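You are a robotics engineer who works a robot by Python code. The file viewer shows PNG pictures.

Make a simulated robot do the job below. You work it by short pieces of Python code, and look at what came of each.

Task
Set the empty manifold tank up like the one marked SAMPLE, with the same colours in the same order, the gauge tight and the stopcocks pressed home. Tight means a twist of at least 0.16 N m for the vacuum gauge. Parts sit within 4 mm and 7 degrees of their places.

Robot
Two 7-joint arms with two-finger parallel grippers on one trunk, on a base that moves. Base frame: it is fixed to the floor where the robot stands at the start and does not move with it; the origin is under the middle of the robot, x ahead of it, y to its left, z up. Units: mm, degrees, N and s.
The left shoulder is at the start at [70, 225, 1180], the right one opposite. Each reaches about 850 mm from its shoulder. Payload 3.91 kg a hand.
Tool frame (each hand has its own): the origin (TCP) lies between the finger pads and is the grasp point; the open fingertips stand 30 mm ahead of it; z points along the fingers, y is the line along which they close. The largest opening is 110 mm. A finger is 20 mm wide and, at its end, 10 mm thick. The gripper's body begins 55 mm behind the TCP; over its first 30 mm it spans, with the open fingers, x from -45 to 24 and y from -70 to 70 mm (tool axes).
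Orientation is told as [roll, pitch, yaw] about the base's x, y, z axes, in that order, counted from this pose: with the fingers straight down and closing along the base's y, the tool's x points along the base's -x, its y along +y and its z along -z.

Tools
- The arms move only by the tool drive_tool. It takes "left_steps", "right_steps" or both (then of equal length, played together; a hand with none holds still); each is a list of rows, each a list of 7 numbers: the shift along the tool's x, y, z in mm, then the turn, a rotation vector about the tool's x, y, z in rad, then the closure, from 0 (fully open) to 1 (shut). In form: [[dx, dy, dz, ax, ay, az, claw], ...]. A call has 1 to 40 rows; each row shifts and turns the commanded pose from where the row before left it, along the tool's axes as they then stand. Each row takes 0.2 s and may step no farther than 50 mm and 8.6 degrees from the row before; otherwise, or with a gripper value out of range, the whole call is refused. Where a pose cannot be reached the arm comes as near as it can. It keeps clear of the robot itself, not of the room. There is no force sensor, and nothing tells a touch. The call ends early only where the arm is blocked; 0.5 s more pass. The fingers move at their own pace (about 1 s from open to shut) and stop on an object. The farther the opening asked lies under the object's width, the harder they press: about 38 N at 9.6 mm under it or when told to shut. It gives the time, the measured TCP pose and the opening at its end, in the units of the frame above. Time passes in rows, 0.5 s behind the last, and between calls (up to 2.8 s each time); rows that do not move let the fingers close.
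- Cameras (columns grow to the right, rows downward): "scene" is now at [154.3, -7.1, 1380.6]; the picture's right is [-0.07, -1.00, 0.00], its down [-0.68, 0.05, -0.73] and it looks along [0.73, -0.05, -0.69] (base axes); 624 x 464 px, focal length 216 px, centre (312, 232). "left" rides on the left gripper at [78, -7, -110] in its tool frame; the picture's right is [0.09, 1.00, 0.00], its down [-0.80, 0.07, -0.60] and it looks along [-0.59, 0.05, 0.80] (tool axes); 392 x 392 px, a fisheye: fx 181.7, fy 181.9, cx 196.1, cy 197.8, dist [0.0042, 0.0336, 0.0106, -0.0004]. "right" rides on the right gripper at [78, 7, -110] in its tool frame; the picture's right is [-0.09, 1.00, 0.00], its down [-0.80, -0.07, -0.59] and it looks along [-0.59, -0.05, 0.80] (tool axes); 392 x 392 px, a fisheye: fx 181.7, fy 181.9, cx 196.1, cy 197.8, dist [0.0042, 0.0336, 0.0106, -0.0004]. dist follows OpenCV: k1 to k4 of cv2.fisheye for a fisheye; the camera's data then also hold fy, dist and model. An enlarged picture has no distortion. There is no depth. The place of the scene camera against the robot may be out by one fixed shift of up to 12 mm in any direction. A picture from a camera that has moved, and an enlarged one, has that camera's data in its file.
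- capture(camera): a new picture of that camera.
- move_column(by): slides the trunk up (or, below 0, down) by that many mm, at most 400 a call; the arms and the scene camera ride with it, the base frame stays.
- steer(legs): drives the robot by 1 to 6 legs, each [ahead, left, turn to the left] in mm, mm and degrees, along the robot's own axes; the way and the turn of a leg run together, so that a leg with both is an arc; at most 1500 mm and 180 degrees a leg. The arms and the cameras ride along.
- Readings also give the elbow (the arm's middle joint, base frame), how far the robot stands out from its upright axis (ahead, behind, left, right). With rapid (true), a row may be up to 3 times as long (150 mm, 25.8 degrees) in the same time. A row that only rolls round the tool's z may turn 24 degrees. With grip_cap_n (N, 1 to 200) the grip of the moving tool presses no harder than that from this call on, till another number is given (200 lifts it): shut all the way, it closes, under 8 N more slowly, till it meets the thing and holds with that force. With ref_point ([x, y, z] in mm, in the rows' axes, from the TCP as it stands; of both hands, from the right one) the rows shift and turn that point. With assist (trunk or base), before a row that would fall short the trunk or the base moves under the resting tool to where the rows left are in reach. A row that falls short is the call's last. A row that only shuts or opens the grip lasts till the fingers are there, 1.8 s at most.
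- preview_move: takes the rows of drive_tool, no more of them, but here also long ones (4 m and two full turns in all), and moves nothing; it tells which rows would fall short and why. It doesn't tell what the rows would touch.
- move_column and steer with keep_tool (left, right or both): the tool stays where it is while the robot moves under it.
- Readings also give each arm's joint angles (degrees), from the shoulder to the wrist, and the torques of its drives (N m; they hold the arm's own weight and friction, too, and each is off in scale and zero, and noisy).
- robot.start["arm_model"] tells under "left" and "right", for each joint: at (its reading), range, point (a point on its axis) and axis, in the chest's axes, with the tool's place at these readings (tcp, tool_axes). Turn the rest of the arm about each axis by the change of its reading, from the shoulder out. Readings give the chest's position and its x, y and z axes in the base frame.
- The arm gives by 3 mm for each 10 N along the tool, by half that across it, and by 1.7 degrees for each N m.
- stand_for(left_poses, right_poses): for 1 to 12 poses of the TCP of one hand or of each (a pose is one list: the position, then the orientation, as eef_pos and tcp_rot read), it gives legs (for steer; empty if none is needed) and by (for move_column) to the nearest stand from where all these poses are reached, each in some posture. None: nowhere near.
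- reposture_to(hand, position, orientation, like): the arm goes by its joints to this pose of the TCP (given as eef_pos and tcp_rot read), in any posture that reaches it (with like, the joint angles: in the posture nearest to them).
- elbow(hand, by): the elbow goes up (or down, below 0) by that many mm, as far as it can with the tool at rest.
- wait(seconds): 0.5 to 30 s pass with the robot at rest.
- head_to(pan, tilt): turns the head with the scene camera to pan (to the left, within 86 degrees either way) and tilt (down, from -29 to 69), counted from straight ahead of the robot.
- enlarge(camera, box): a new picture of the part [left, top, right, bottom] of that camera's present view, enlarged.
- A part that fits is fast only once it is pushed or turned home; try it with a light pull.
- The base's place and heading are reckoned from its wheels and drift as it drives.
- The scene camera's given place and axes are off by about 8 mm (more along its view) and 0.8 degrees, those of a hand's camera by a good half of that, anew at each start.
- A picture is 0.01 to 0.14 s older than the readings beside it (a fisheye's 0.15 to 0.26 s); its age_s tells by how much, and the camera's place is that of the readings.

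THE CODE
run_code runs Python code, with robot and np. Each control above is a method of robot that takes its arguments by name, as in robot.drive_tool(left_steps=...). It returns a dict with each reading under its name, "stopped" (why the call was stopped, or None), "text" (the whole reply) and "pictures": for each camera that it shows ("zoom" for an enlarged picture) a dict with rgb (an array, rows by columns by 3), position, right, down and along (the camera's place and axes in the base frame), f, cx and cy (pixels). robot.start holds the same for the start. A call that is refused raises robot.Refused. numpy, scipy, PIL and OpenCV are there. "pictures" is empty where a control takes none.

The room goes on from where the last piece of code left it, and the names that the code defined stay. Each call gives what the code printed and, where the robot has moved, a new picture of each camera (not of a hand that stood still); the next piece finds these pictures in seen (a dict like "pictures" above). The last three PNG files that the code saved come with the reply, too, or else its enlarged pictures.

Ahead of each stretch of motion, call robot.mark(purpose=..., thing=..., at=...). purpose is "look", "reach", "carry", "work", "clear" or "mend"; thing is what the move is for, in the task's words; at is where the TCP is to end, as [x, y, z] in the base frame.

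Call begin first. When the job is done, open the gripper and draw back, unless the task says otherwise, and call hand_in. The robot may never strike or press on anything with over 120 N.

Request:
begin()

```text
The code runs in /workdir/runs/start0.
time: 0.0
left_eef_pos: [500.1, 204.9, 1066.9]
left_tcp_rot: [0.0, 0.1, -0.1]
left_opening: 110.0
left_joint angles: [131.1, 36.4, -119.6, 96.3, -83.8, 31.4, 143.0]
left_joint torques: [13.46, -1.79, 5.3, -5.47, -0.17, 0.09, -0.13]
left_elbow: [267.8, 393.9, 1336.1]
right_eef_pos: [403.9, -183.0, 1101.5]
right_tcp_rot: [0.0, 0.1, -0.1]
right_opening: 110.2
right_joint angles: [143.5, 42.4, -117.0, 117.4, -83.8, 38.5, 157.8]
right_joint torques: [11.2, -3.09, 6.06, -4.87, -0.13, -0.06, -0.21]
right_elbow: [215.3, -415.0, 1360.3]
trunk travel left (down, up): [-675.0, 265.0]
robot x, y, heading: [-0.3, -3.0, 0.1]
stands out: [551.0, 265.0, 468.0, 489.0]
chest position: [4.1, -1.2, 1178.9]
chest axes: [[1.0, 0.0, -0.0039], [0.0, 1.0, 0.0], [0.0039, 0.0, 1.0]]
head pan, tilt: [-4.1, 43.1]
at 0 s; pictures: scene, right, left
```

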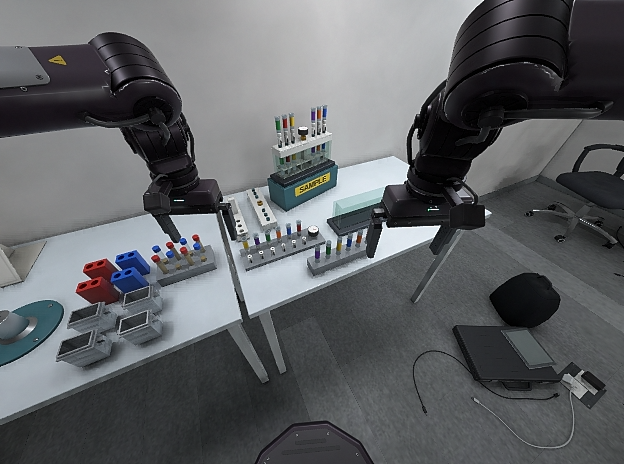

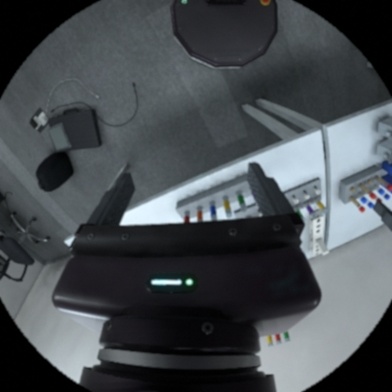

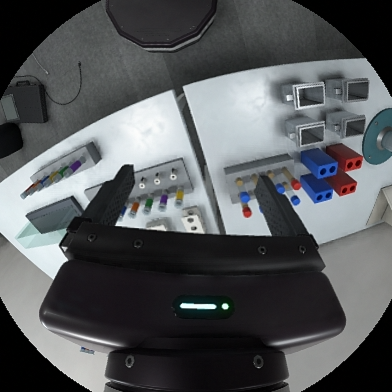

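```python
from PIL import Image
import cv2, json
print(robot.start.keys())
for k,v in robot.start['pictures'].items():
    print(k, {a:(b if a!='rgb' else b.shape) for a,b in v.items()})
print(robot.start['arm_model'])
z1=robot.enlarge(camera='scene', box=[215,90,415,290])
print(z1['text'])
z2=robot.enlarge(camera='scene', box=[255,100,355,215])
z3=robot.enlarge(camera='scene', box=[220,180,330,280])
for k,v in z1['pictures'].items():
    print(k, {a:(b if a!='rgb' else b.shape) for a,b in v.items()})
```

```text
dict_keys(['stopped', 'text', 'time', 'left_eef_pos', 'left_tcp_rot', 'left_opening', 'left_joint angles', 'left_joint torques', 'left_elbow', 'right_eef_pos', 'right_tcp_rot', 'right_opening', 'right_joint angles', 'right_joint torques', 'right_elbow', 'trunk travel left (down, up)', 'robot x, y, heading', 'stands out', 'chest position', 'chest axes', 'head pan, tilt', 'pictures', 'arm_model'])
scene {'position': array([ 154.3,   -7.1, 1380.6]), 'right': array([-7.110e-02, -9.975e-01,  3.000e-04]), 'down': array([-0.6846,  0.0486, -0.7273]), 'along': array([ 0.7254, -0.0519, -0.6863]), 'f': 215.9, 'cx': 312.0, 'cy': 232.0, 'age_s': 0.043, 'rgb': (464, 624, 3)}
right {'position': array([ 325.9, -176.5, 1212.1]), 'right': array([ 0.0882,  0.9961, -0.0013]), 'down': array([ 0.8017, -0.0702,  0.5936]), 'along': array([ 0.5912, -0.0533, -0.8048]), 'f': 181.7, 'cx': 196.1, 'cy': 197.8, 'fy': 181.9, 'dist': array([ 0.0042,  0.0336,  0.0106, -0.0004]), 'model': 'fisheye', 'age_s': 0.167, 'rgb': (392, 392, 3)}
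left {'position': array([ 420.4,  200.3, 1176.9]), 'right': array([-0.0877,  0.9961,  0.0013]), 'down': array([0.8014, 0.0698, 0.594 ]), 'along': array([ 0.5917,  0.0531, -0.8044]), 'f': 181.7, 'cx': 196.1, 'cy': 197.8, 'fy': 181.9, 'dist': array([ 0.0042,  0.0336,  0.0106, -0.0004]), 'model': 'fisheye', 'age_s': 0.199, 'rgb': (392, 392, 3)}
{'left': {'at': [131.14, 36.39, -119.62, 96.27, -83.77, 31.39, 143.05], 'range': [[-66.0, 170.0], [-23.0, 147.0], [-147.0, 147.0], [2.0, 144.0], [-84.0, 84.0], [-115.0, 115.0], [-172.0, 172.0]], 'point': [[65.4, 155.0, 0.4], [65.4, 225.0, 0.4], [119.8, 278.4, 48.3], [260.9, 389.0, 159.4], [457.9, 182.5, 144.8], [489.5, 206.0, 81.0], [489.9, 206.0, 26.0]], 'axis': [[0.0, -1.0, 0.0], [-0.6608, 0.0, 0.7505], [-0.6042, -0.5932, -0.532], [0.3544, 0.3979, -0.8462], [-0.6786, -0.5132, -0.5255], [-0.6012, 0.7991, -0.0042], [-0.0069, 0.0, 1.0]], 'slides': [False, False, False, False, False, False, False], 'tcp': [490.8, 206.0, -109.0], 'tool_axes': [[-1.0, 0.0, -0.0069], [0.0, 1.0, 0.0], [0.0069, 0.0, -1.0]]}, 'right': {'at': [143.48, 42.44, -117.0, 117.42, -83.78, 38.5, 157.77], 'range': [[-66.0, 170.0], [-23.0, 147.0], [-147.0, 147.0], [2.0, 144.0], [-84.0, 84.0], [-115.0, 115.0], [-172.0, 172.0]], 'point': [[65.4, -155.0, 0.5], [65.4, -225.0, 0.5], [104.7, -285.7, 54.0], [210.9, -414.3, 183.2], [350.6, -165.3, 172.3], [394.2, -183.0, 113.9], [394.5, -183.0, 58.9]], 'axis': [[0.0, -1.0, 0.0], [0.806, 0.0, -0.592], [0.4369, -0.6748, 0.5948], [-0.5367, 0.3351, 0.7744], [0.7202, -0.2961, 0.6274], [0.3788, 0.9255, 0.002], [0.0065, -0.0005, -1.0]], 'slides': [False, False, False, False, False, False, False], 'tcp': [395.4, -183.1, -76.1], 'tool_axes': [[-1.0, 0.0006, -0.0065], [0.0006, 1.0, -0.0005], [0.0065, -0.0005, -1.0]]}}
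2.32 times; it has an f, cx and cy of its own
zoom {'position': array([ 154.3,   -7.1, 1380.6]), 'right': array([-7.110e-02, -9.975e-01,  3.000e-04]), 'down': array([-0.6846,  0.0486, -0.7273]), 'along': array([ 0.7254, -0.0519, -0.6863]), 'f': 500.9, 'cx': 305.0, 'cy': 329.4, 'age_s': 0.043, 'rgb': (464, 624, 3)}
at 0 s; pictures: 002_zoom.png, 003_zoom.png, 004_zoom.png
```

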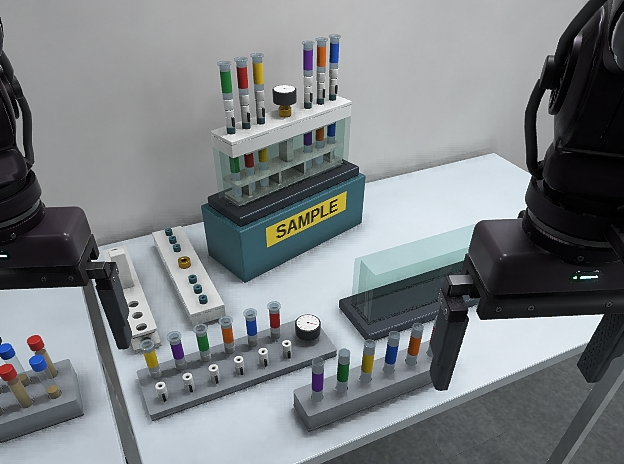

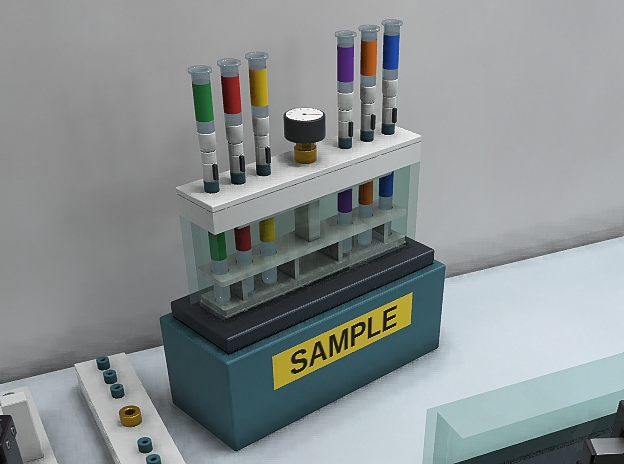

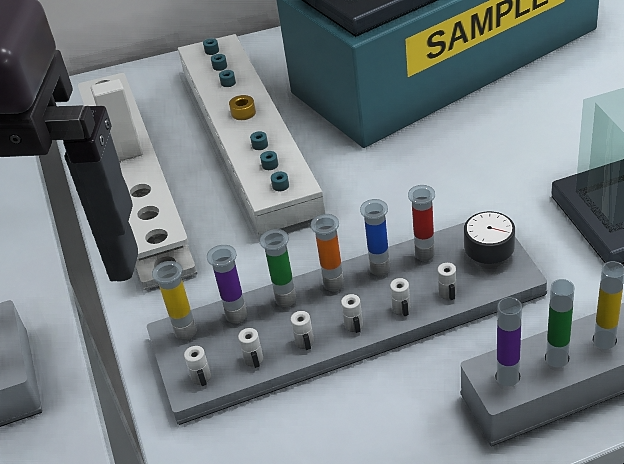

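```python
Z={}
def zoom(name,cam,box):
    z=robot.enlarge(camera=cam, box=box)
    p=z['pictures']['zoom']; Z[name]=p
    return p
def save(name,p,scale=1):
    im=Image.fromarray(np.asarray(p['rgb'] if isinstance(p,dict) else p).astype(np.uint8))
    if scale!=1: im=im.resize((int(im.width*scale),int(im.height*scale)),Image.LANCZOS)
    im.save(name+'.png')
S0=robot.start['pictures']
save('a',zoom('sample_top','scene',[265,100,345,160]),2)
save('b',zoom('sample_bot','scene',[265,135,345,195]),2)
save('c',zoom('tank','scene',[300,180,420,280]),2)
```

```text
at 0 s; pictures: a.png, b.png, c.png
```

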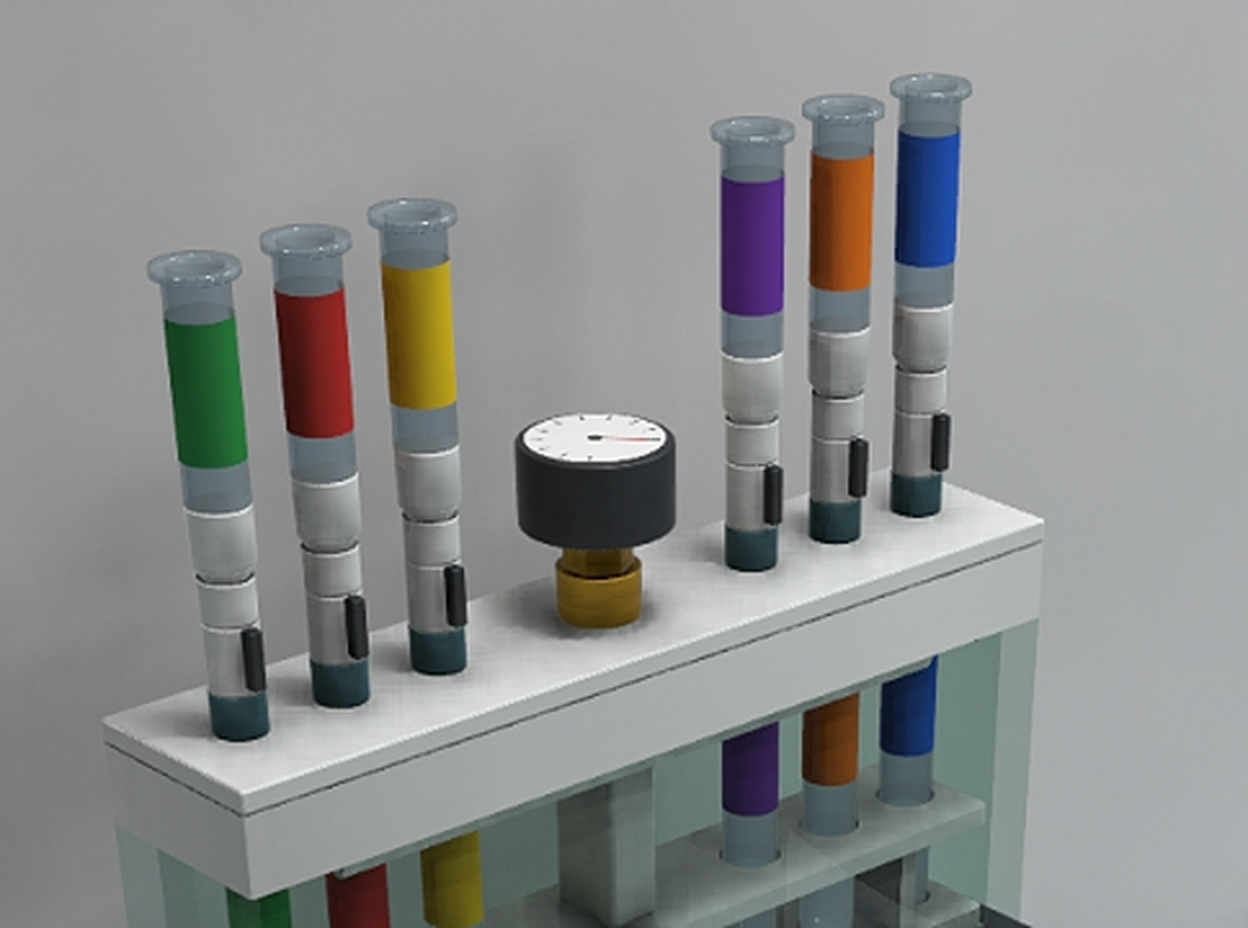

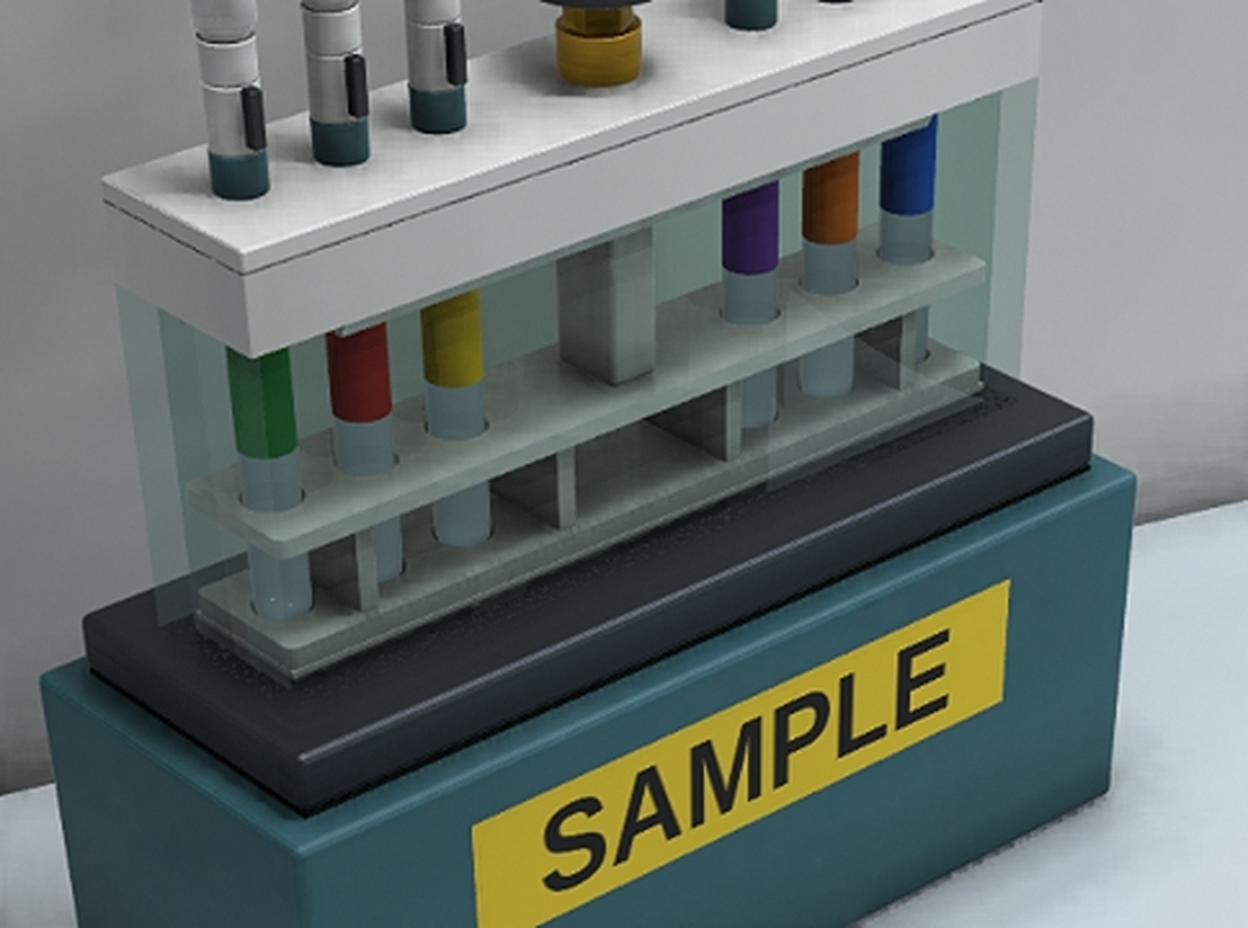

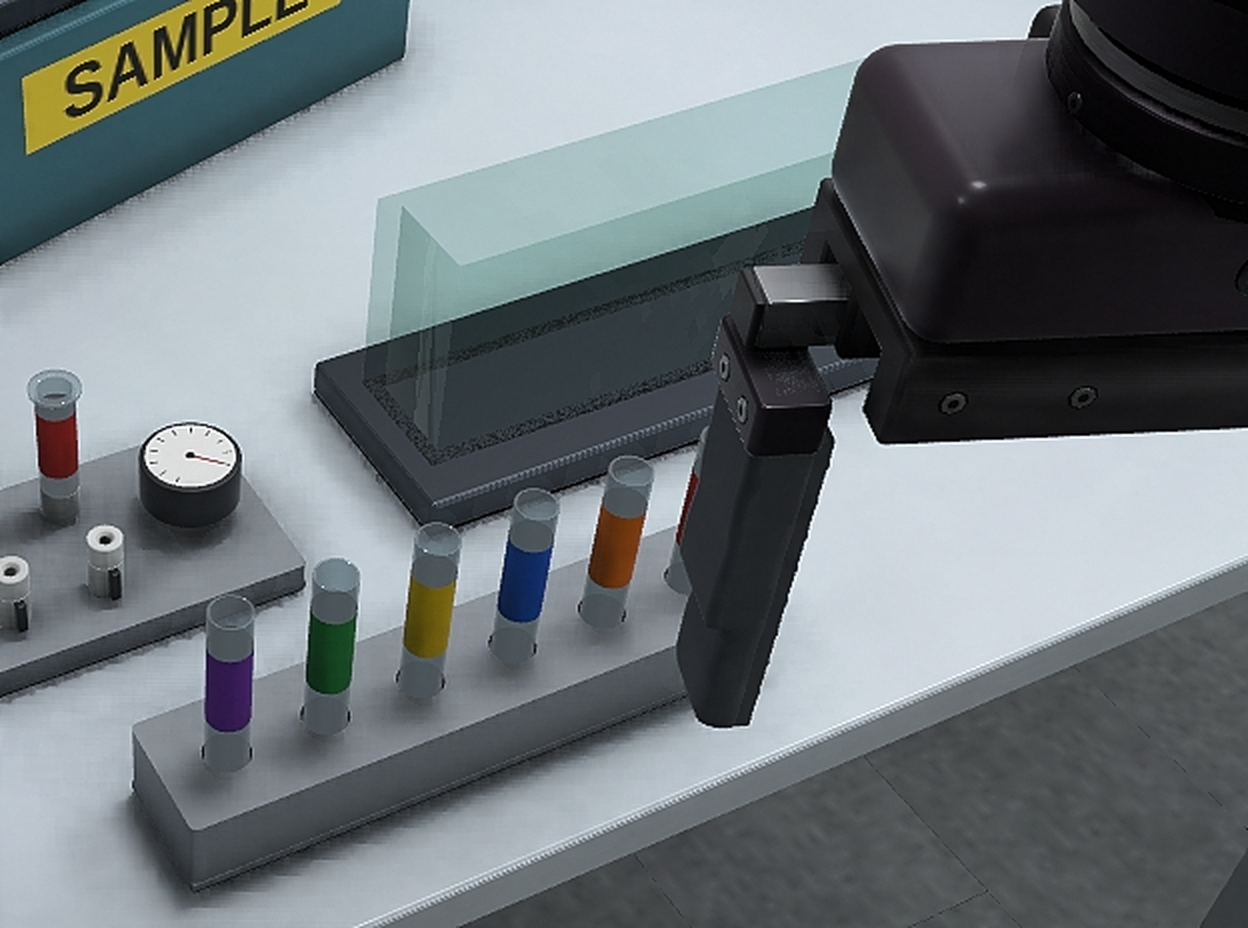

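```python
save('a',zoom('L1','left',[80,140,220,260]),2)
save('b',zoom('R1','right',[165,150,335,260]),2)
save('c',zoom('L2','left',[10,130,130,270]),2)
for k in ['L1','R1','L2']:
    print(k, {a:(b if a!='rgb' else b.shape) for a,b in Z[k].items()})
```

```text
L1 {'position': array([ 420.4,  200.3, 1176.9]), 'right': array([-0.0877,  0.9961,  0.0013]), 'down': array([0.8014, 0.0698, 0.594 ]), 'along': array([ 0.5917,  0.0531, -0.8044]), 'f': 433.6, 'cx': 332.2, 'cy': 189.1, 'age_s': 0.199, 'rgb': (392, 392, 3)}
R1 {'position': array([ 325.9, -176.5, 1212.1]), 'right': array([ 0.0882,  0.9961, -0.0013]), 'down': array([ 0.8017, -0.0702,  0.5936]), 'along': array([ 0.5912, -0.0533, -0.8048]), 'f': 338.5, 'cx': 60.6, 'cy': 177.7, 'age_s': 0.167, 'rgb': (392, 392, 3)}
L2 {'position': array([ 420.4,  200.3, 1176.9]), 'right': array([-0.0877,  0.9961,  0.0013]), 'down': array([0.8014, 0.0698, 0.594 ]), 'along': array([ 0.5917,  0.0531, -0.8044]), 'f': 324.8, 'cx': 515.2, 'cy': 188.9, 'age_s': 0.199, 'rgb': (392, 392, 3)}
at 0 s; pictures: a.png, b.png, c.png
```

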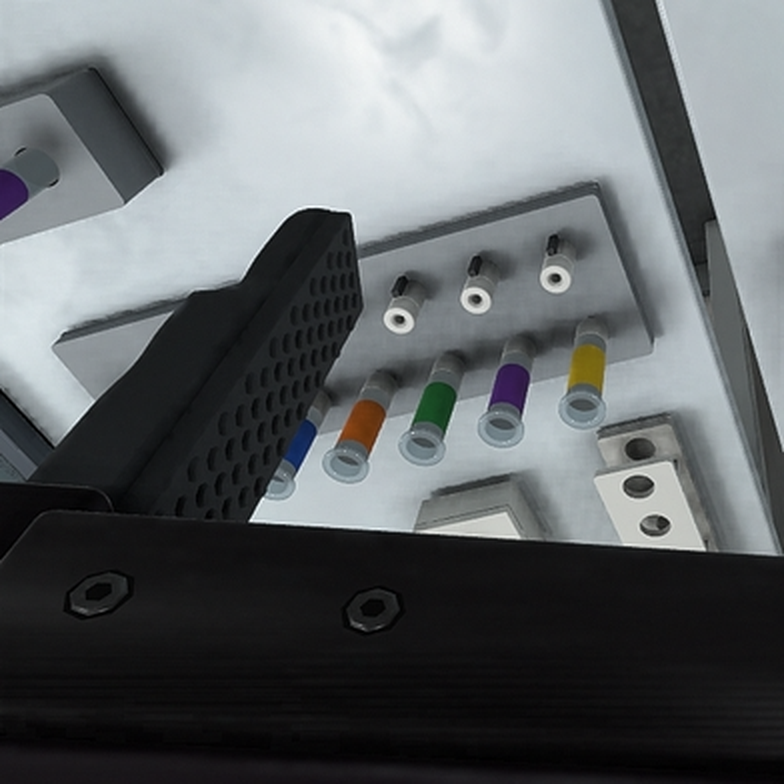

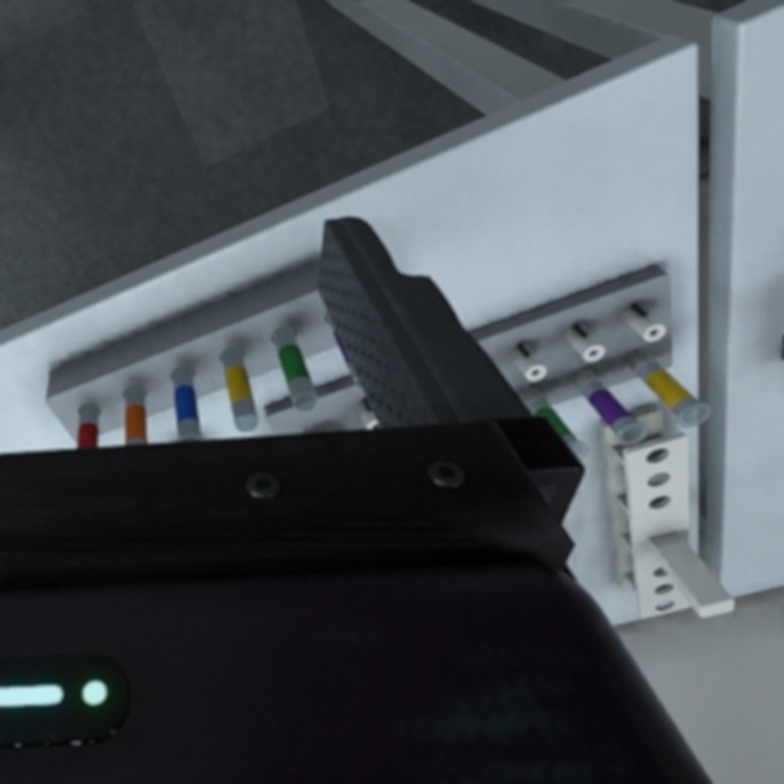

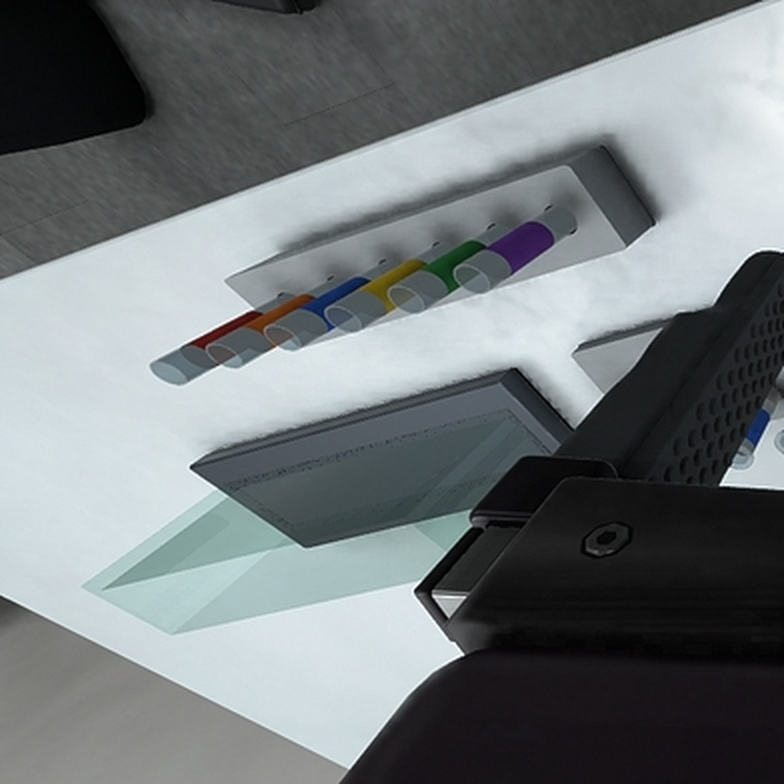

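```python
def ray(p,u,v):
    if p.get('model')=='fisheye':
        K=np.array([[p['f'],0,p['cx']],[0,p['fy'],p['cy']],[0,0,1.]])
        xy=cv2.fisheye.undistortPoints(np.array([[[u,v]]],float),K,np.array(p['dist'],float))[0,0]
        x,y=xy
    else:
        x=(u-p['cx'])/p['f']; y=(v-p['cy'])/p['f']
    d=x*np.array(p['right'])+y*np.array(p['down'])+np.array(p['along'])
    return np.array(p['position'],float), d/np.linalg.norm(d)
def tri(rays):
    A=np.zeros((3,3)); b=np.zeros(3)
    for o,d in rays:
        M=np.eye(3)-np.outer(d,d); A+=M; b+=M@o
    X=np.linalg.solve(A,b)
    res=[np.linalg.norm(np.cross(X-o,d)) for o,d in rays]
    return X,np.round(res,1)
def onz(p,u,v,z):
    o,d=ray(p,u,v); return o+d*(z-o[2])/d[2]
def proj(p,X):
    X=np.asarray(X,float)-np.array(p['position'])
    x=X@np.array(p['right']); y=X@np.array(p['down']); z=X@np.array(p['along'])
    if p.get('model')=='fisheye':
        r=np.hypot(x,y); th=np.arctan2(r,z); k=p['dist']
        td=th*(1+k[0]*th**2+k[1]*th**4+k[2]*th**6+k[3]*th**8)
        return np.stack([p['cx']+p['f']*td*x/r, p['cy']+p['fy']*td*y/r],-1)
    return np.stack([p['cx']+p['f']*x/z,p['cy']+p['f']*y/z],-1)
np.set_printoptions(precision=1,suppress=True,linewidth=160)
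Z['parts']=z3['pictures']['zoom']; Z['wide']=z1['pictures']['zoom']
P=Z['parts']
print('stop1',tri([ray(P,194.5,354.5),ray(Z['L1'],556/2,278/2),ray(Z['R1'],654/2,331/2)]))
print('stop2',tri([ray(P,248.5,336.5),ray(Z['L1'],477/2,299/2),ray(Z['R1'],593/2,352/2)]))
print('stop3',tri([ray(P,301,319),ray(Z['L1'],399/2,319/2),ray(Z['R1'],536/2,372/2)]))
print('cartY',tri([ray(P,168,271),ray(Z['L1'],582/2,408/2),ray(Z['R1'],691/2,412/2)]))
print('cartP',tri([ray(P,222,255),ray(Z['L1'],501/2,428/2),ray(Z['R1'],630/2,430/2)]))
print('tubeP',tri([ray(Z['tank'],231/2,612/2),ray(Z['L2'],476/2,278/2)]))
print('tubeG',tri([ray(Z['tank'],336/2,576/2),ray(Z['L2'],409/2,298/2)]))
print('tubeO',tri([ray(Z['tank'],630/2,472/2),ray(Z['L2'],226/2,353/2)]))
print('tuberack bot',tri([ray(Z['tank'],192/2,890/2),ray(Z['L2'],607/2,146/2),ray(Z['L1'],95/2,67/2)]))
print('tuberack top',tri([ray(Z['tank'],194/2,830/2),ray(Z['L2'],568/2,165/2),ray(Z['L1'],48/2,94/2)]))
print('tray corner',tri([ray(P,175,413),ray(Z['L1'],598/2,192/2)]))
```

```text
stop1 (array([625.7, 166.7, 828.3]), array([7. , 2.3, 5.4]))
stop2 (array([640.2, 130.1, 828.5]), array([6.9, 2.2, 5.1]))
stop3 (array([653.2,  93.2, 830.4]), array([6.7, 2.2, 5. ]))
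cartY (array([669.5, 183.4, 867.6]), array([8.5, 1.8, 7.1]))
cartP (array([682.6, 146.8, 868.8]), array([8.2, 1.3, 7.6]))
tubeP (array([594.4, -54.6, 898.7]), array([4.9, 4.9]))
tubeG (array([607.9, -91. , 899.3]), array([4.5, 4.5]))
tubeO (array([ 649.5, -199.9,  900.5]), array([4.5, 4.5]))
tuberack bot (array([560.5, -38.3, 791.7]), array([6.7, 3.6, 3.3]))
tuberack top (array([560.1, -39.2, 827.4]), array([6.1, 3. , 3.2]))
tray corner (array([593.8, 181.8, 808.1]), array([5.4, 5.4]))
at 0 s; pictures: none, as the robot has not moved
```

```python
save('a',zoom('plinth','scene',[262,150,346,215]),2)
save('b',zoom('lidrack','scene',[222,183,286,245]),2)
save('c',zoom('tray','scene',[238,222,330,275]),2)
```

```text
at 0 s; pictures: a.png, b.png, c.png
```

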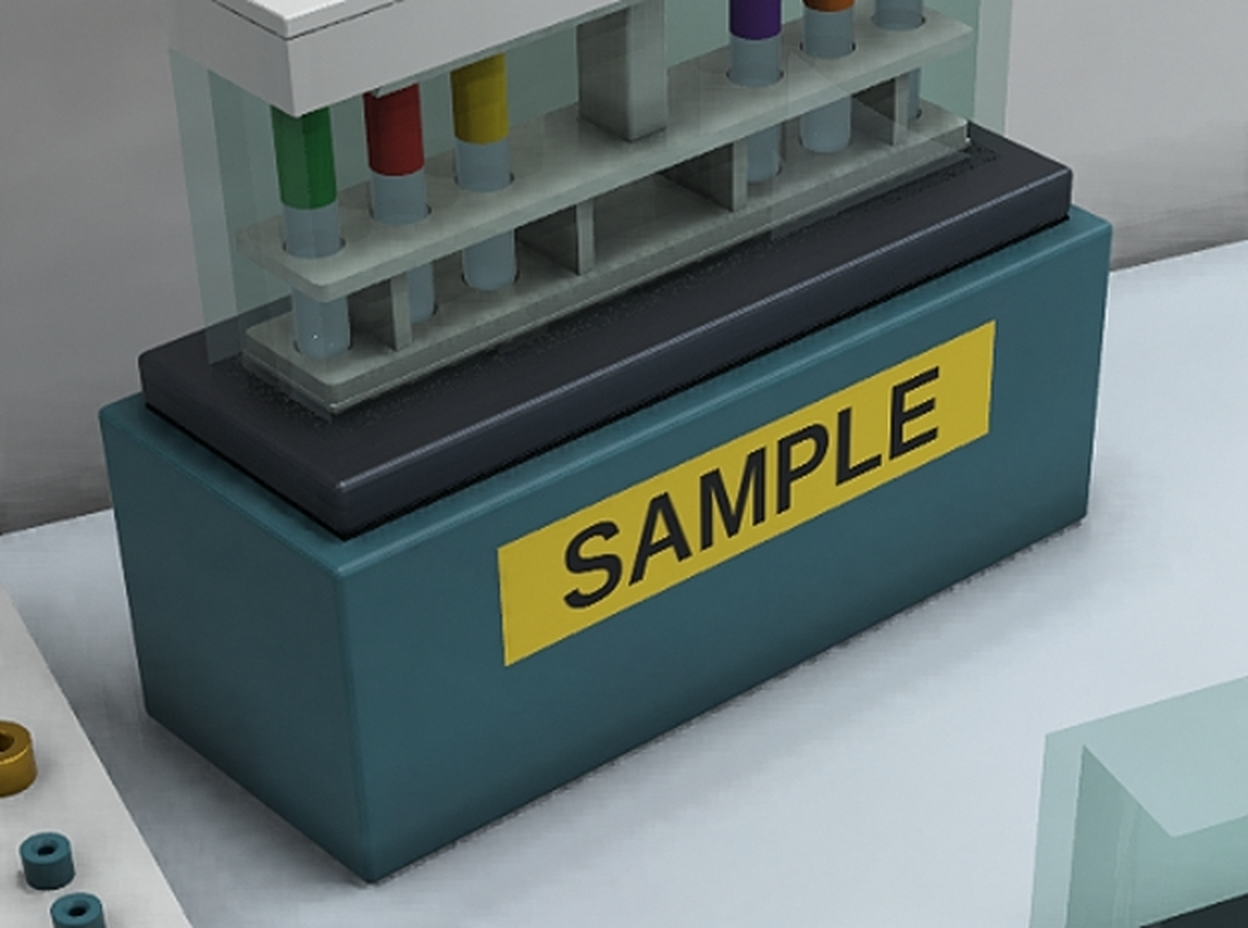

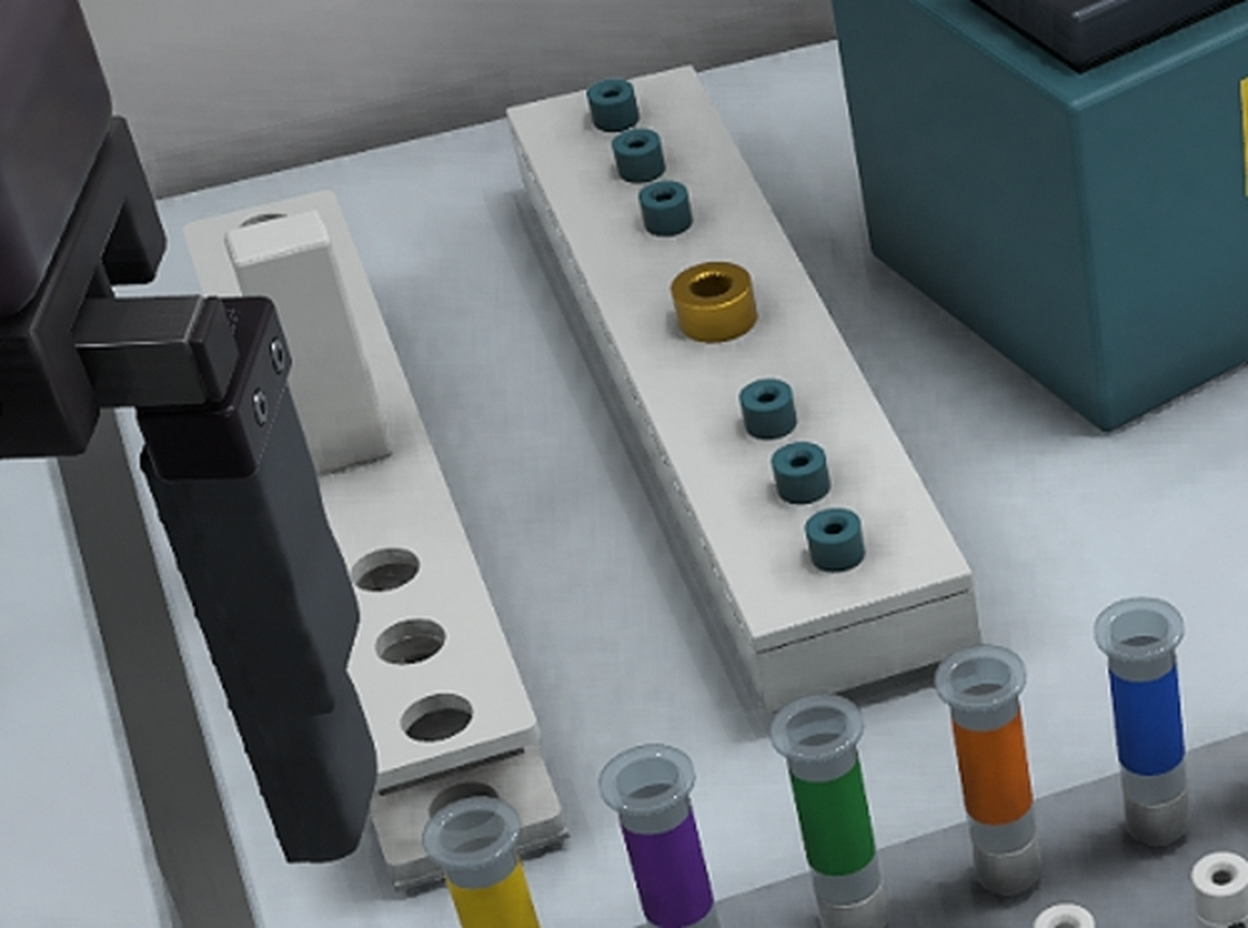

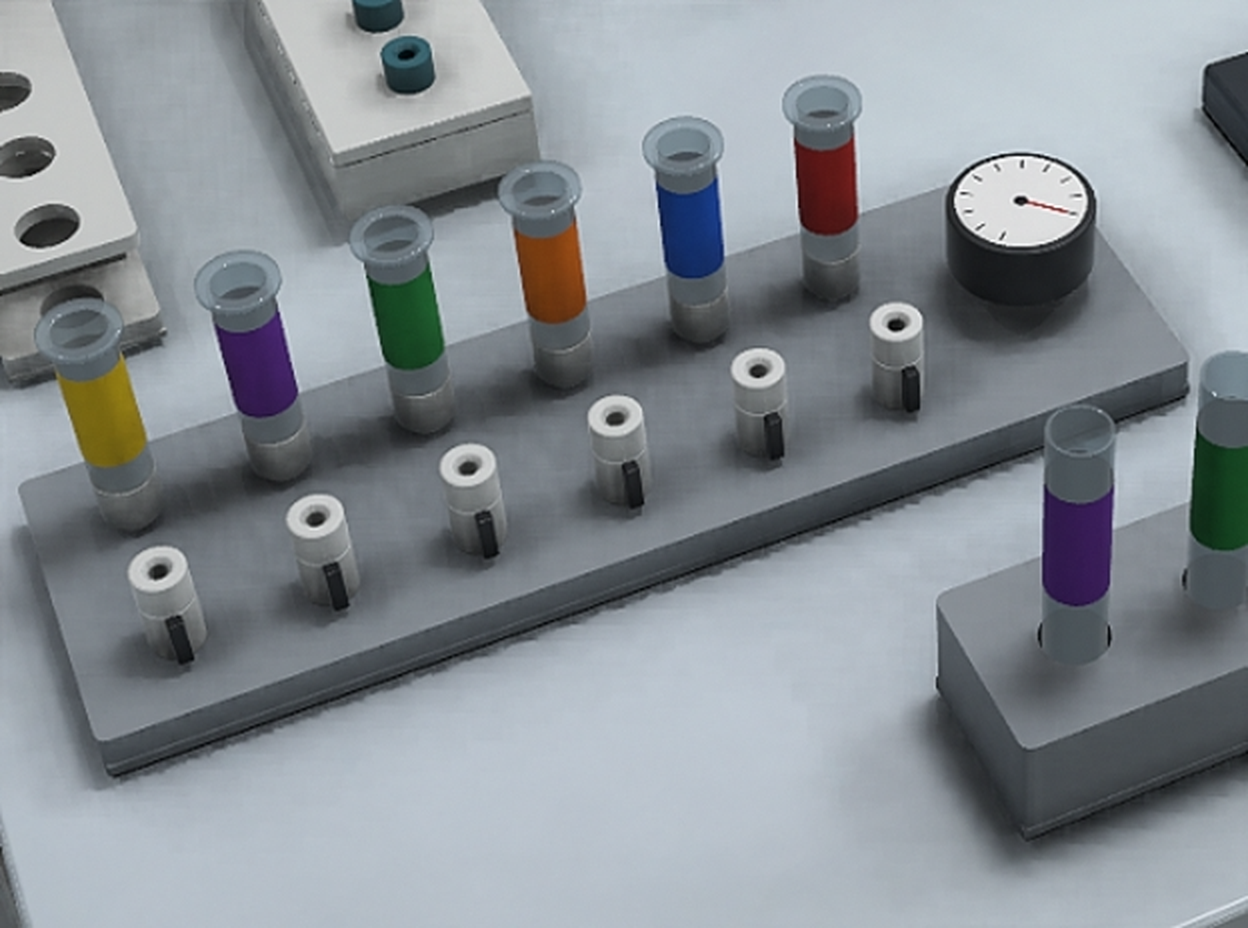

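```python
ZT=791.
def h(name,u,v,z): return onz(Z[name],u/2,v/2,z)
def zabove(name,u,v,xy):
    o,d=ray(Z[name],u/2,v/2)
    t=((np.array(xy[:2])-o[:2])@d[:2])/(d[:2]@d[:2]); X=o+t*d
    return X
A=h('plinth',370,884,ZT);B=h('plinth',1088,518,ZT);C=h('plinth',146,712,ZT)
print('plinth',A,B,C,np.linalg.norm(B-A),np.linalg.norm(C-A),np.degrees(np.arctan2(*(B-A)[[1,0]])))
zt=zabove('plinth',342,574,A);print('plinth top',zt)
a=h('plinth',346,539,zt[2]);b=h('plinth',1070,218,zt[2]);c=h('plinth',147,405,zt[2])
print('base',a,b,c,np.linalg.norm(b-a),np.linalg.norm(c-a))
zb=zabove('plinth',341,486,a);print('base top',zb)
cen=(b+c)/2;print('centre',cen)
G=zabove('sample_top',598,604,cen);print('lid top at gauge',G)
zl=G[2]
for nm,(u,v) in dict(fl=(243,795),fr=(1044,520),bl=(104,722)).items(): print(nm,h('sample_top',u,v,zl))
fl=h('sample_top',243,795,zl)
print('lid seam',zabove('sample_top',243,815,fl),'skirt bottom',zabove('sample_top',250,898,fl))
pp=[h('sample_top',u,v,zl) for u,v in [(240,725),(341,692),(438,659),(751,557),(835,530),(916,503)]]
print(np.array(pp), np.linalg.norm(np.diff(pp,axis=0),axis=1))
q=pp[3]
for nm,(u,v) in dict(porttop=(751,518),collarb=(752,455),stoptop=(752,414),cartb=(752,408),white=(752,347),bandb=(752,306),bandt=(752,172),top=(752,128)).items(): print(nm,zabove('sample_top',u,v,q)[2]-zl)
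for nm,(u,v) in dict(bosstop=(598,563),gb=(597,520),gt=(596,437)).items(): print(nm,zabove('sample_top',u,v,G)[2]-zl)
print('rack plate',zabove('plinth',756,72,q)[2]-zt[2],'band bottom',zabove('plinth',755,28,q)[2]-zt[2],'lid top',zl-zt[2])
print('rack lower plate',zabove('plinth',490,272,pp[2])[2]-zt[2])
# lid on table
l0=h('lidrack',980,668,ZT); print('lid',l0,zabove('lidrack',971,574,l0))
zlt=zabove('lidrack',971,574,l0)[2]
L=[h('lidrack',u,v,zlt) for u,v in [(971,574),(754,640),(507,108),(692,66)]];print(np.array(L),np.mean(L,0),np.linalg.norm(L[0]-L[1]),np.linalg.norm(L[1]-L[2]),np.degrees(np.arctan2(*(L[2]-L[1])[[1,0]])))
# rack
r0=h('lidrack',570,843,ZT); r1=zabove('lidrack',538,728,r0);print('rack',r0,r1)
R=[h('lidrack',u,v,r1[2]) for u,v in [(538,728),(378,775),(183,224),(333,190),(437,717),(411,641),(386,569)]];print(np.array(R),np.linalg.norm(R[0]-R[1]),np.linalg.norm(R[1]-R[2]))
rc=np.mean(R[:4],0);print(rc,'handle top',zabove('lidrack',278,237,rc))
zh=zabove('lidrack',278,237,rc)[2]
H=[h('lidrack',u,v,zh) for u,v in [(226,233),(317,211),(331,244),(237,266)]];print(np.array(H),np.linalg.norm(H[0]-H[1]),np.linalg.norm(H[1]-H[2]))
# tank
t0=h('tank',316,393,ZT);print('tank base',t0,zabove('tank',316,365,t0))
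zz=zabove('tank',316,365,t0)[2]
t1=h('tank',364,384,zz);print(t1,h('tank',432,465,zz),zabove('tank',378,198,t1))
```

```text
plinth [914.4  52.7 791. ] [1109.5 -201.4  791. ] [1012.  128.  791.] 320.34048111033786 123.26871556389412 -52.47560439991623
plinth top [914.5  51.6 902.3]
base [933.   50.8 902.3] [1117.5 -187.7  902.3] [1014.2  113.3  902.3] 301.5751029975633 102.44106877966307
base top [933.   50.7 919.7]
centre [1065.8  -37.2  902.3]
lid top at gauge [1065.9  -36.3 1048. ]
fl [ 949.1   53.9 1048. ]
fr [1120.2 -163.8 1048. ]
bl [ 995.7   90.  1048. ]
lid seam [ 949.    54.4 1043.1] skirt bottom [ 949.    54.7 1022.4]
[[ 991.4   56.1 1048. ]
 [1010.6   31.3 1048. ]
 [1030.7    6.6 1048. ]
 [1097.5  -79.6 1048. ]
 [1116.5 -104.5 1048. ]
 [1136.2 -129.4 1048. ]] [ 31.4  31.8 109.   31.4  31.8]
porttop 10.284575237904619
collarb 26.568075174687237
stoptop 36.95156673862675
cartb 38.457295051158326
white 53.56955795342401
bandb 63.53055611620903
bandt 95.03264833206481
top 105.03893825538262
bosstop 10.605595585432411
gb 21.54757693816464
gt 42.14800026526359
rack plate 62.648498478427996 band bottom 76.79805702278895 lid top 145.69413838184687
rack lower plate 31.705700975216587
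lid [813.2  85.3 791. ] [813.3  84.  824.3]
[[ 813.3   84.   824.3]
 [ 790.9  138.8  824.3]
 [1051.   240.4  824.3]
 [1071.8  184.9  824.3]] [931.8 162.  824.3] 59.20276095383774 279.2136909540642 21.33371181184157
rack [753.4 187.3 791. ] [753.4 187.3 831.5]
[[753.4 187.3 831.5]
 [739.2 223.8 831.5]
 [982.2 323.8 831.5]
 [997.2 282.7 831.5]
 [759.2 212.9 831.5]
 [788.5 224.2 831.5]
 [817.7 235.6 831.5]] 39.232041995857955 262.7632379510397
[868.  254.4 831.5] handle top [867.6 255.3 902.4]
[[870.4 269.1 902.4]
 [878.9 247.6 902.4]
 [863.5 241.1 902.4]
 [855.3 263.2 902.4]] 23.0949025547133 16.6917902476481
tank base [ 831.7 -117.6  791. ] [ 831.8 -116.8  807.4]
[ 817.4 -136.3  807.4] [ 763.4 -157.6  807.4] [ 817.6 -135.6  906.5]
at 0 s; pictures: none, as the robot has not moved
```

```python
e0=h('tank',355,928,ZT);e1=h('tank',1248,557,ZT);print(e0,e1,np.degrees(np.arctan2(*(e1-e0)[[1,0]])))
th=np.radians(21);U=np.array([np.cos(th),np.sin(th),0]);V=np.array([-np.sin(th),np.cos(th),0])
uv=lambda X: np.array([X@U,X@V,X[2]])
print(uv(e0),uv(e1))
sc=S0['scene']
for nm,(u,v) in dict(legL=(282,373),legL2=(265,382),legR=(414,303)).items(): print(nm,uv(onz(sc,u,v,0)))
print('base front',tri([ray(sc,312,421),ray(S0['right'],226,67),ray(S0['left'],172,52)]))
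save('a',zoom('floor','scene',[200,260,480,464]),1.5)
save('b',zoom('floorR','right',[130,0,340,180]),2)
```

```text
[548.5 -96.7 791. ] [ 701.6 -488.6  791. ] -68.6603132059755
[ 477.4 -286.9  791. ] [ 479.9 -707.6  791. ]
legL [511.8 -53.2   0. ]
legL2 [511.   43.2   0. ]
legR [  520.4 -1017.9     0. ]
base front (array([260.6,  13.7,  10.5]), array([38.9, 14.9, 34.9]))
at 0 s; pictures: a.png, b.png
```

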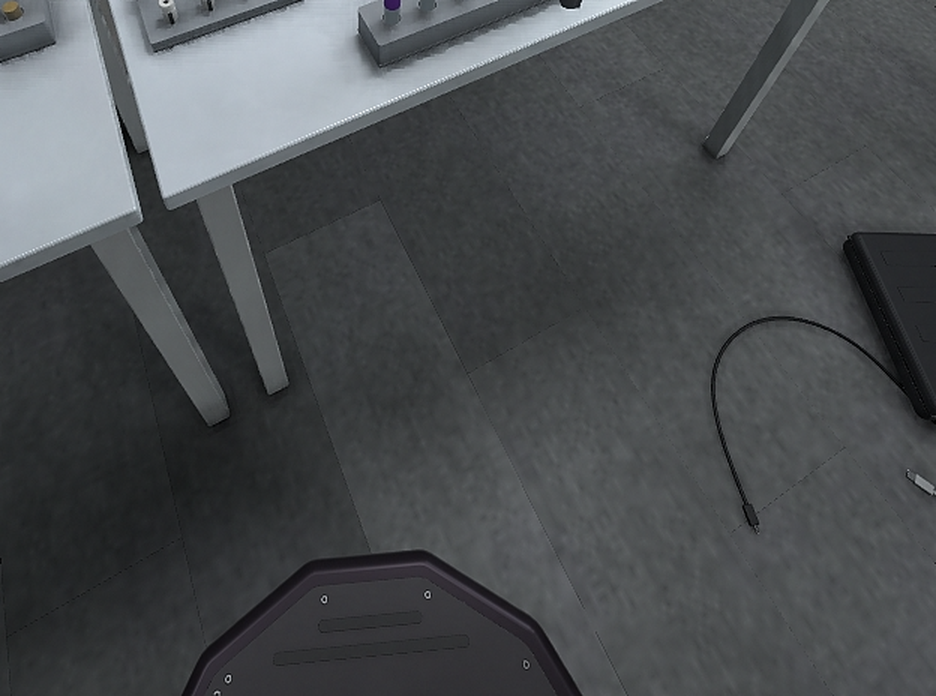

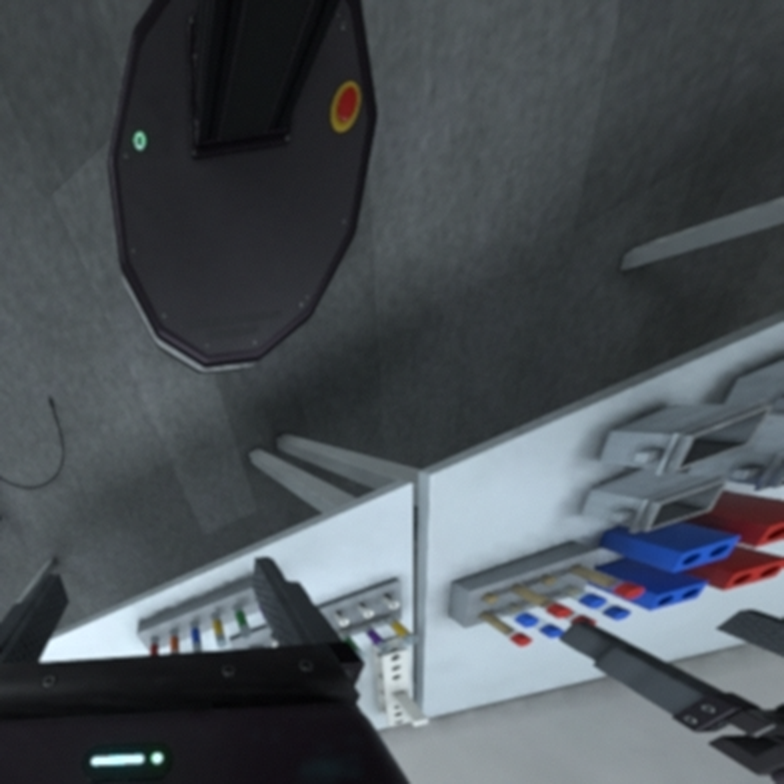

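```python
from scipy.spatial.transform import Rotation as Rot
from scipy.optimize import least_squares
for (u,v) in [(425,412),(414,370),(435,351),(474,399),(453,327)]: print('cable',uv(onz(sc,u,v,0)))
AM=robot.start['arm_model']
R0=np.diag([-1.,1,-1])
def RM(rpy): return Rot.from_euler('xyz',rpy,degrees=True).as_matrix()@R0
def RPY(R): return Rot.from_matrix(R@R0.T).as_euler('xyz',degrees=True)
def fk(hand,q,full=False):
    m=AM[hand]; R=np.eye(3); t=np.zeros(3); pts=[]
    for i in range(7):
        a=np.array(m['axis'][i]);a=a/np.linalg.norm(a);p=np.array(m['point'][i])
        pts.append(R@p+t)
        Ri=Rot.from_rotvec(a*np.radians(q[i]-m['at'][i])).as_matrix()
        t=R@(p-Ri@p)+t; R=R@Ri
    T=np.array(m['tool_axes']).T
    return (R@np.array(m['tcp'])+t, R@T, pts) if full else (R@np.array(m['tcp'])+t, R@T)
def ik(hand,p,R,q0,w=0.02):
    rg=np.array(AM[hand]['range']); q0=np.clip(q0,rg[:,0]+.01,rg[:,1]-.01)
    def f(q):
        pp,RR=fk(hand,q)
        return np.r_[pp-p,200*Rot.from_matrix(RR@R.T).as_rotvec(),w*(q-q0)]
    s=least_squares(f,q0,bounds=(rg[:,0],rg[:,1]))
    return s.x,np.linalg.norm(s.fun[:6])
# chest frame == table frame shifted, if the robot faces the table
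def test(hand,u0,v0,zc,pts):
    q=np.array(AM[hand]['at'])
    for nm,(u,v,z),rpy in pts:
        q,e=ik(hand,np.array([u-u0,v-v0,z-zc]),RM(rpy),q)
        el=fk(hand,q,True)[2][3]
        print(hand,nm,np.round(q),round(e,1),'elbow',np.round(el+[u0,v0,zc]))
Lp=[('rackhov',(901,-74,1000),(0,0,0)),('rack',(901,-74,915),(0,0,0)),('rackup',(800,-300,1060),(0,0,-45)),('tankhov',(687,-552,1060),(0,0,-90)),('tank',(687,-552,940),(0,0,-90)),('lidhov',(928,-183,1000),(0,0,0)),('lid',(928,-183,835),(0,0,0)),('tank',(687,-552,950),(0,0,-90))]
Rp=[('tubeP',(538,-259,915),(0,0,0)),('tubeR',(538,-453,915),(0,0,0)),('p1',(687,-437,945),(0,0,0)),('p6h',(687,-667,1060),(0,0,0)),('p6',(687,-667,945),(0,0,0)),('stop1',(645,-63,845),(0,0,0)),('cart1',(692,-63,845),(0,-30,0)),('p1',(687,-437,1010),(0,-30,0)),('p6',(687,-667,1010),(0,-30,0))]
for zc in (1179,1080):
    print(zc);test('left',270,-320,zc,Lp);test('right',270,-320,zc,Rp)
```

```text
cable [  54.4 -638.8    0. ]
cable [ 214.7 -722.2    0. ]
cable [ 236.1 -905.5    0. ]
cable [ -13.6 -905.8    0. ]
cable [  290.  -1121.3     0. ]
1179
left rackhov [ 116.   15. -139.   53.  -72.   44.  124.] 0.0 elbow [ 605.  -28. 1295.]
left rack [ 107.   18. -136.   55.  -64.   37.  129.] 0.0 elbow [ 617.  -18. 1253.]
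left rackup [ 128.    3. -124.   75.  -70.   45.  114.] 0.0 elbow [ 578.  -98. 1357.]
left tankhov [ 128.  -23. -108.   65.  -65.   44.   95.] 29.0 elbow [ 551. -230. 1339.]
left tank [ 97. -23. -95.  59. -81.   9.  83.] 27.6 elbow [ 602. -231. 1213.]
left lidhov [ 106.   -7. -145.   27.  -77.   58.  122.] 0.1 elbow [ 625. -143. 1246.]
left lid [  88.   -6. -141.   21.  -64.   45.  129.] 0.0 elbow [ 631. -141. 1152.]
left tank [ 99. -23. -95.  59. -81.  12.  83.] 27.6 elbow [ 600. -231. 1222.]
right tubeP [ 84.  10. -89. 108. -84.   4. 172.] 79.4 elbow [ 633. -579. 1152.]
right tubeR [ 88.  54. -90. 142. -84.   1. 172.] 34.3 elbow [ 527. -777. 1175.]
right p1 [ 103.   36. -100.  112.  -84.    9.  166.] 0.0 elbow [ 585. -704. 1235.]
right p6h [ 155.   57. -146.  110.  -84.   30.  129.] 0.0 elbow [ 422. -790. 1331.]
right p6 [ 140.   62. -147.  113.  -72.   16.  133.] 0.0 elbow [ 445. -804. 1285.]
right stop1 [ 76. -23. -89.  59. -80. -15. 170.] 39.0 elbow [ 596. -409. 1114.]
right cart1 [ 37. -23. -71.  67.  -8. -91.  80.] 1.1 elbow [ 505. -410.  971.]
right p1 [  10.    9.  -24.  139.   -0. -115.   26.] 9.9 elbow [ 405. -586.  890.]
right p6 [  11.  -10.   27.  138.    0. -115.  -29.] 10.9 elbow [ 413. -503.  892.]
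1080
left rackhov [ 122.    7. -147.   41.  -84.   59.  110.] 1.8 elbow [ 598.  -69. 1225.]
left rack [ 116.   15. -137.   52.  -75.   44.  122.] 0.0 elbow [ 605.  -31. 1198.]
left rackup [ 138.   -5. -129.   63.  -79.   61.  101.] 0.0 elbow [ 543. -135. 1294.]
left tankhov [ 151.  -23. -124.   68.  -26.   70.  123.] 30.3 elbow [ 477. -227. 1310.]
left tank [ 121.  -23. -103.   63.  -72.   36.   91.] 28.5 elbow [ 568. -230. 1215.]
left lidhov [ 118.   -6. -147.   33.  -79.   63.  122.] 14.7 elbow [ 605. -135. 1207.]
left lid [ 102.   -3. -139.   33.  -70.   48.  129.] 0.0 elbow [ 631. -124. 1127.]
left tank [ 124.  -23. -105.   64.  -69.   39.   93.] 28.8 elbow [ 561. -230. 1227.]
right tubeP [114.   1. -94. 101. -84.  35. 172.] 87.1 elbow [ 610. -532. 1203.]
right tubeR [118.  54. -94. 142. -84.  29. 172.] 43.7 elbow [ 507. -775. 1169.]
right p1 [ 123.   34. -105.  112.  -84.   27.  166.] 0.0 elbow [ 555. -696. 1219.]
right p6h [ 166.   47. -147.  106.  -84.   41.  128.] 30.0 elbow [ 404. -758. 1281.]
right p6 [ 154.   57. -147.  111.  -82.   28.  130.] 0.0 elbow [ 424. -792. 1228.]
right stop1 [ 91. -23. -87.  62. -84.   1. 172.] 40.8 elbow [ 604. -409. 1089.]
right cart1 [ 83. -23. -84.  68. -84. -37. 172.] 39.2 elbow [ 602. -409. 1052.]
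right p1 [131.  43. -96. 129. -84.   9. 172.] 19.7 elbow [ 513. -735. 1231.]
right p6 [ 170.   77. -141.  127.  -84.    7.  135.] 16.8 elbow [ 364. -835. 1154.]
at 0 s; pictures: none, as the robot has not moved
```

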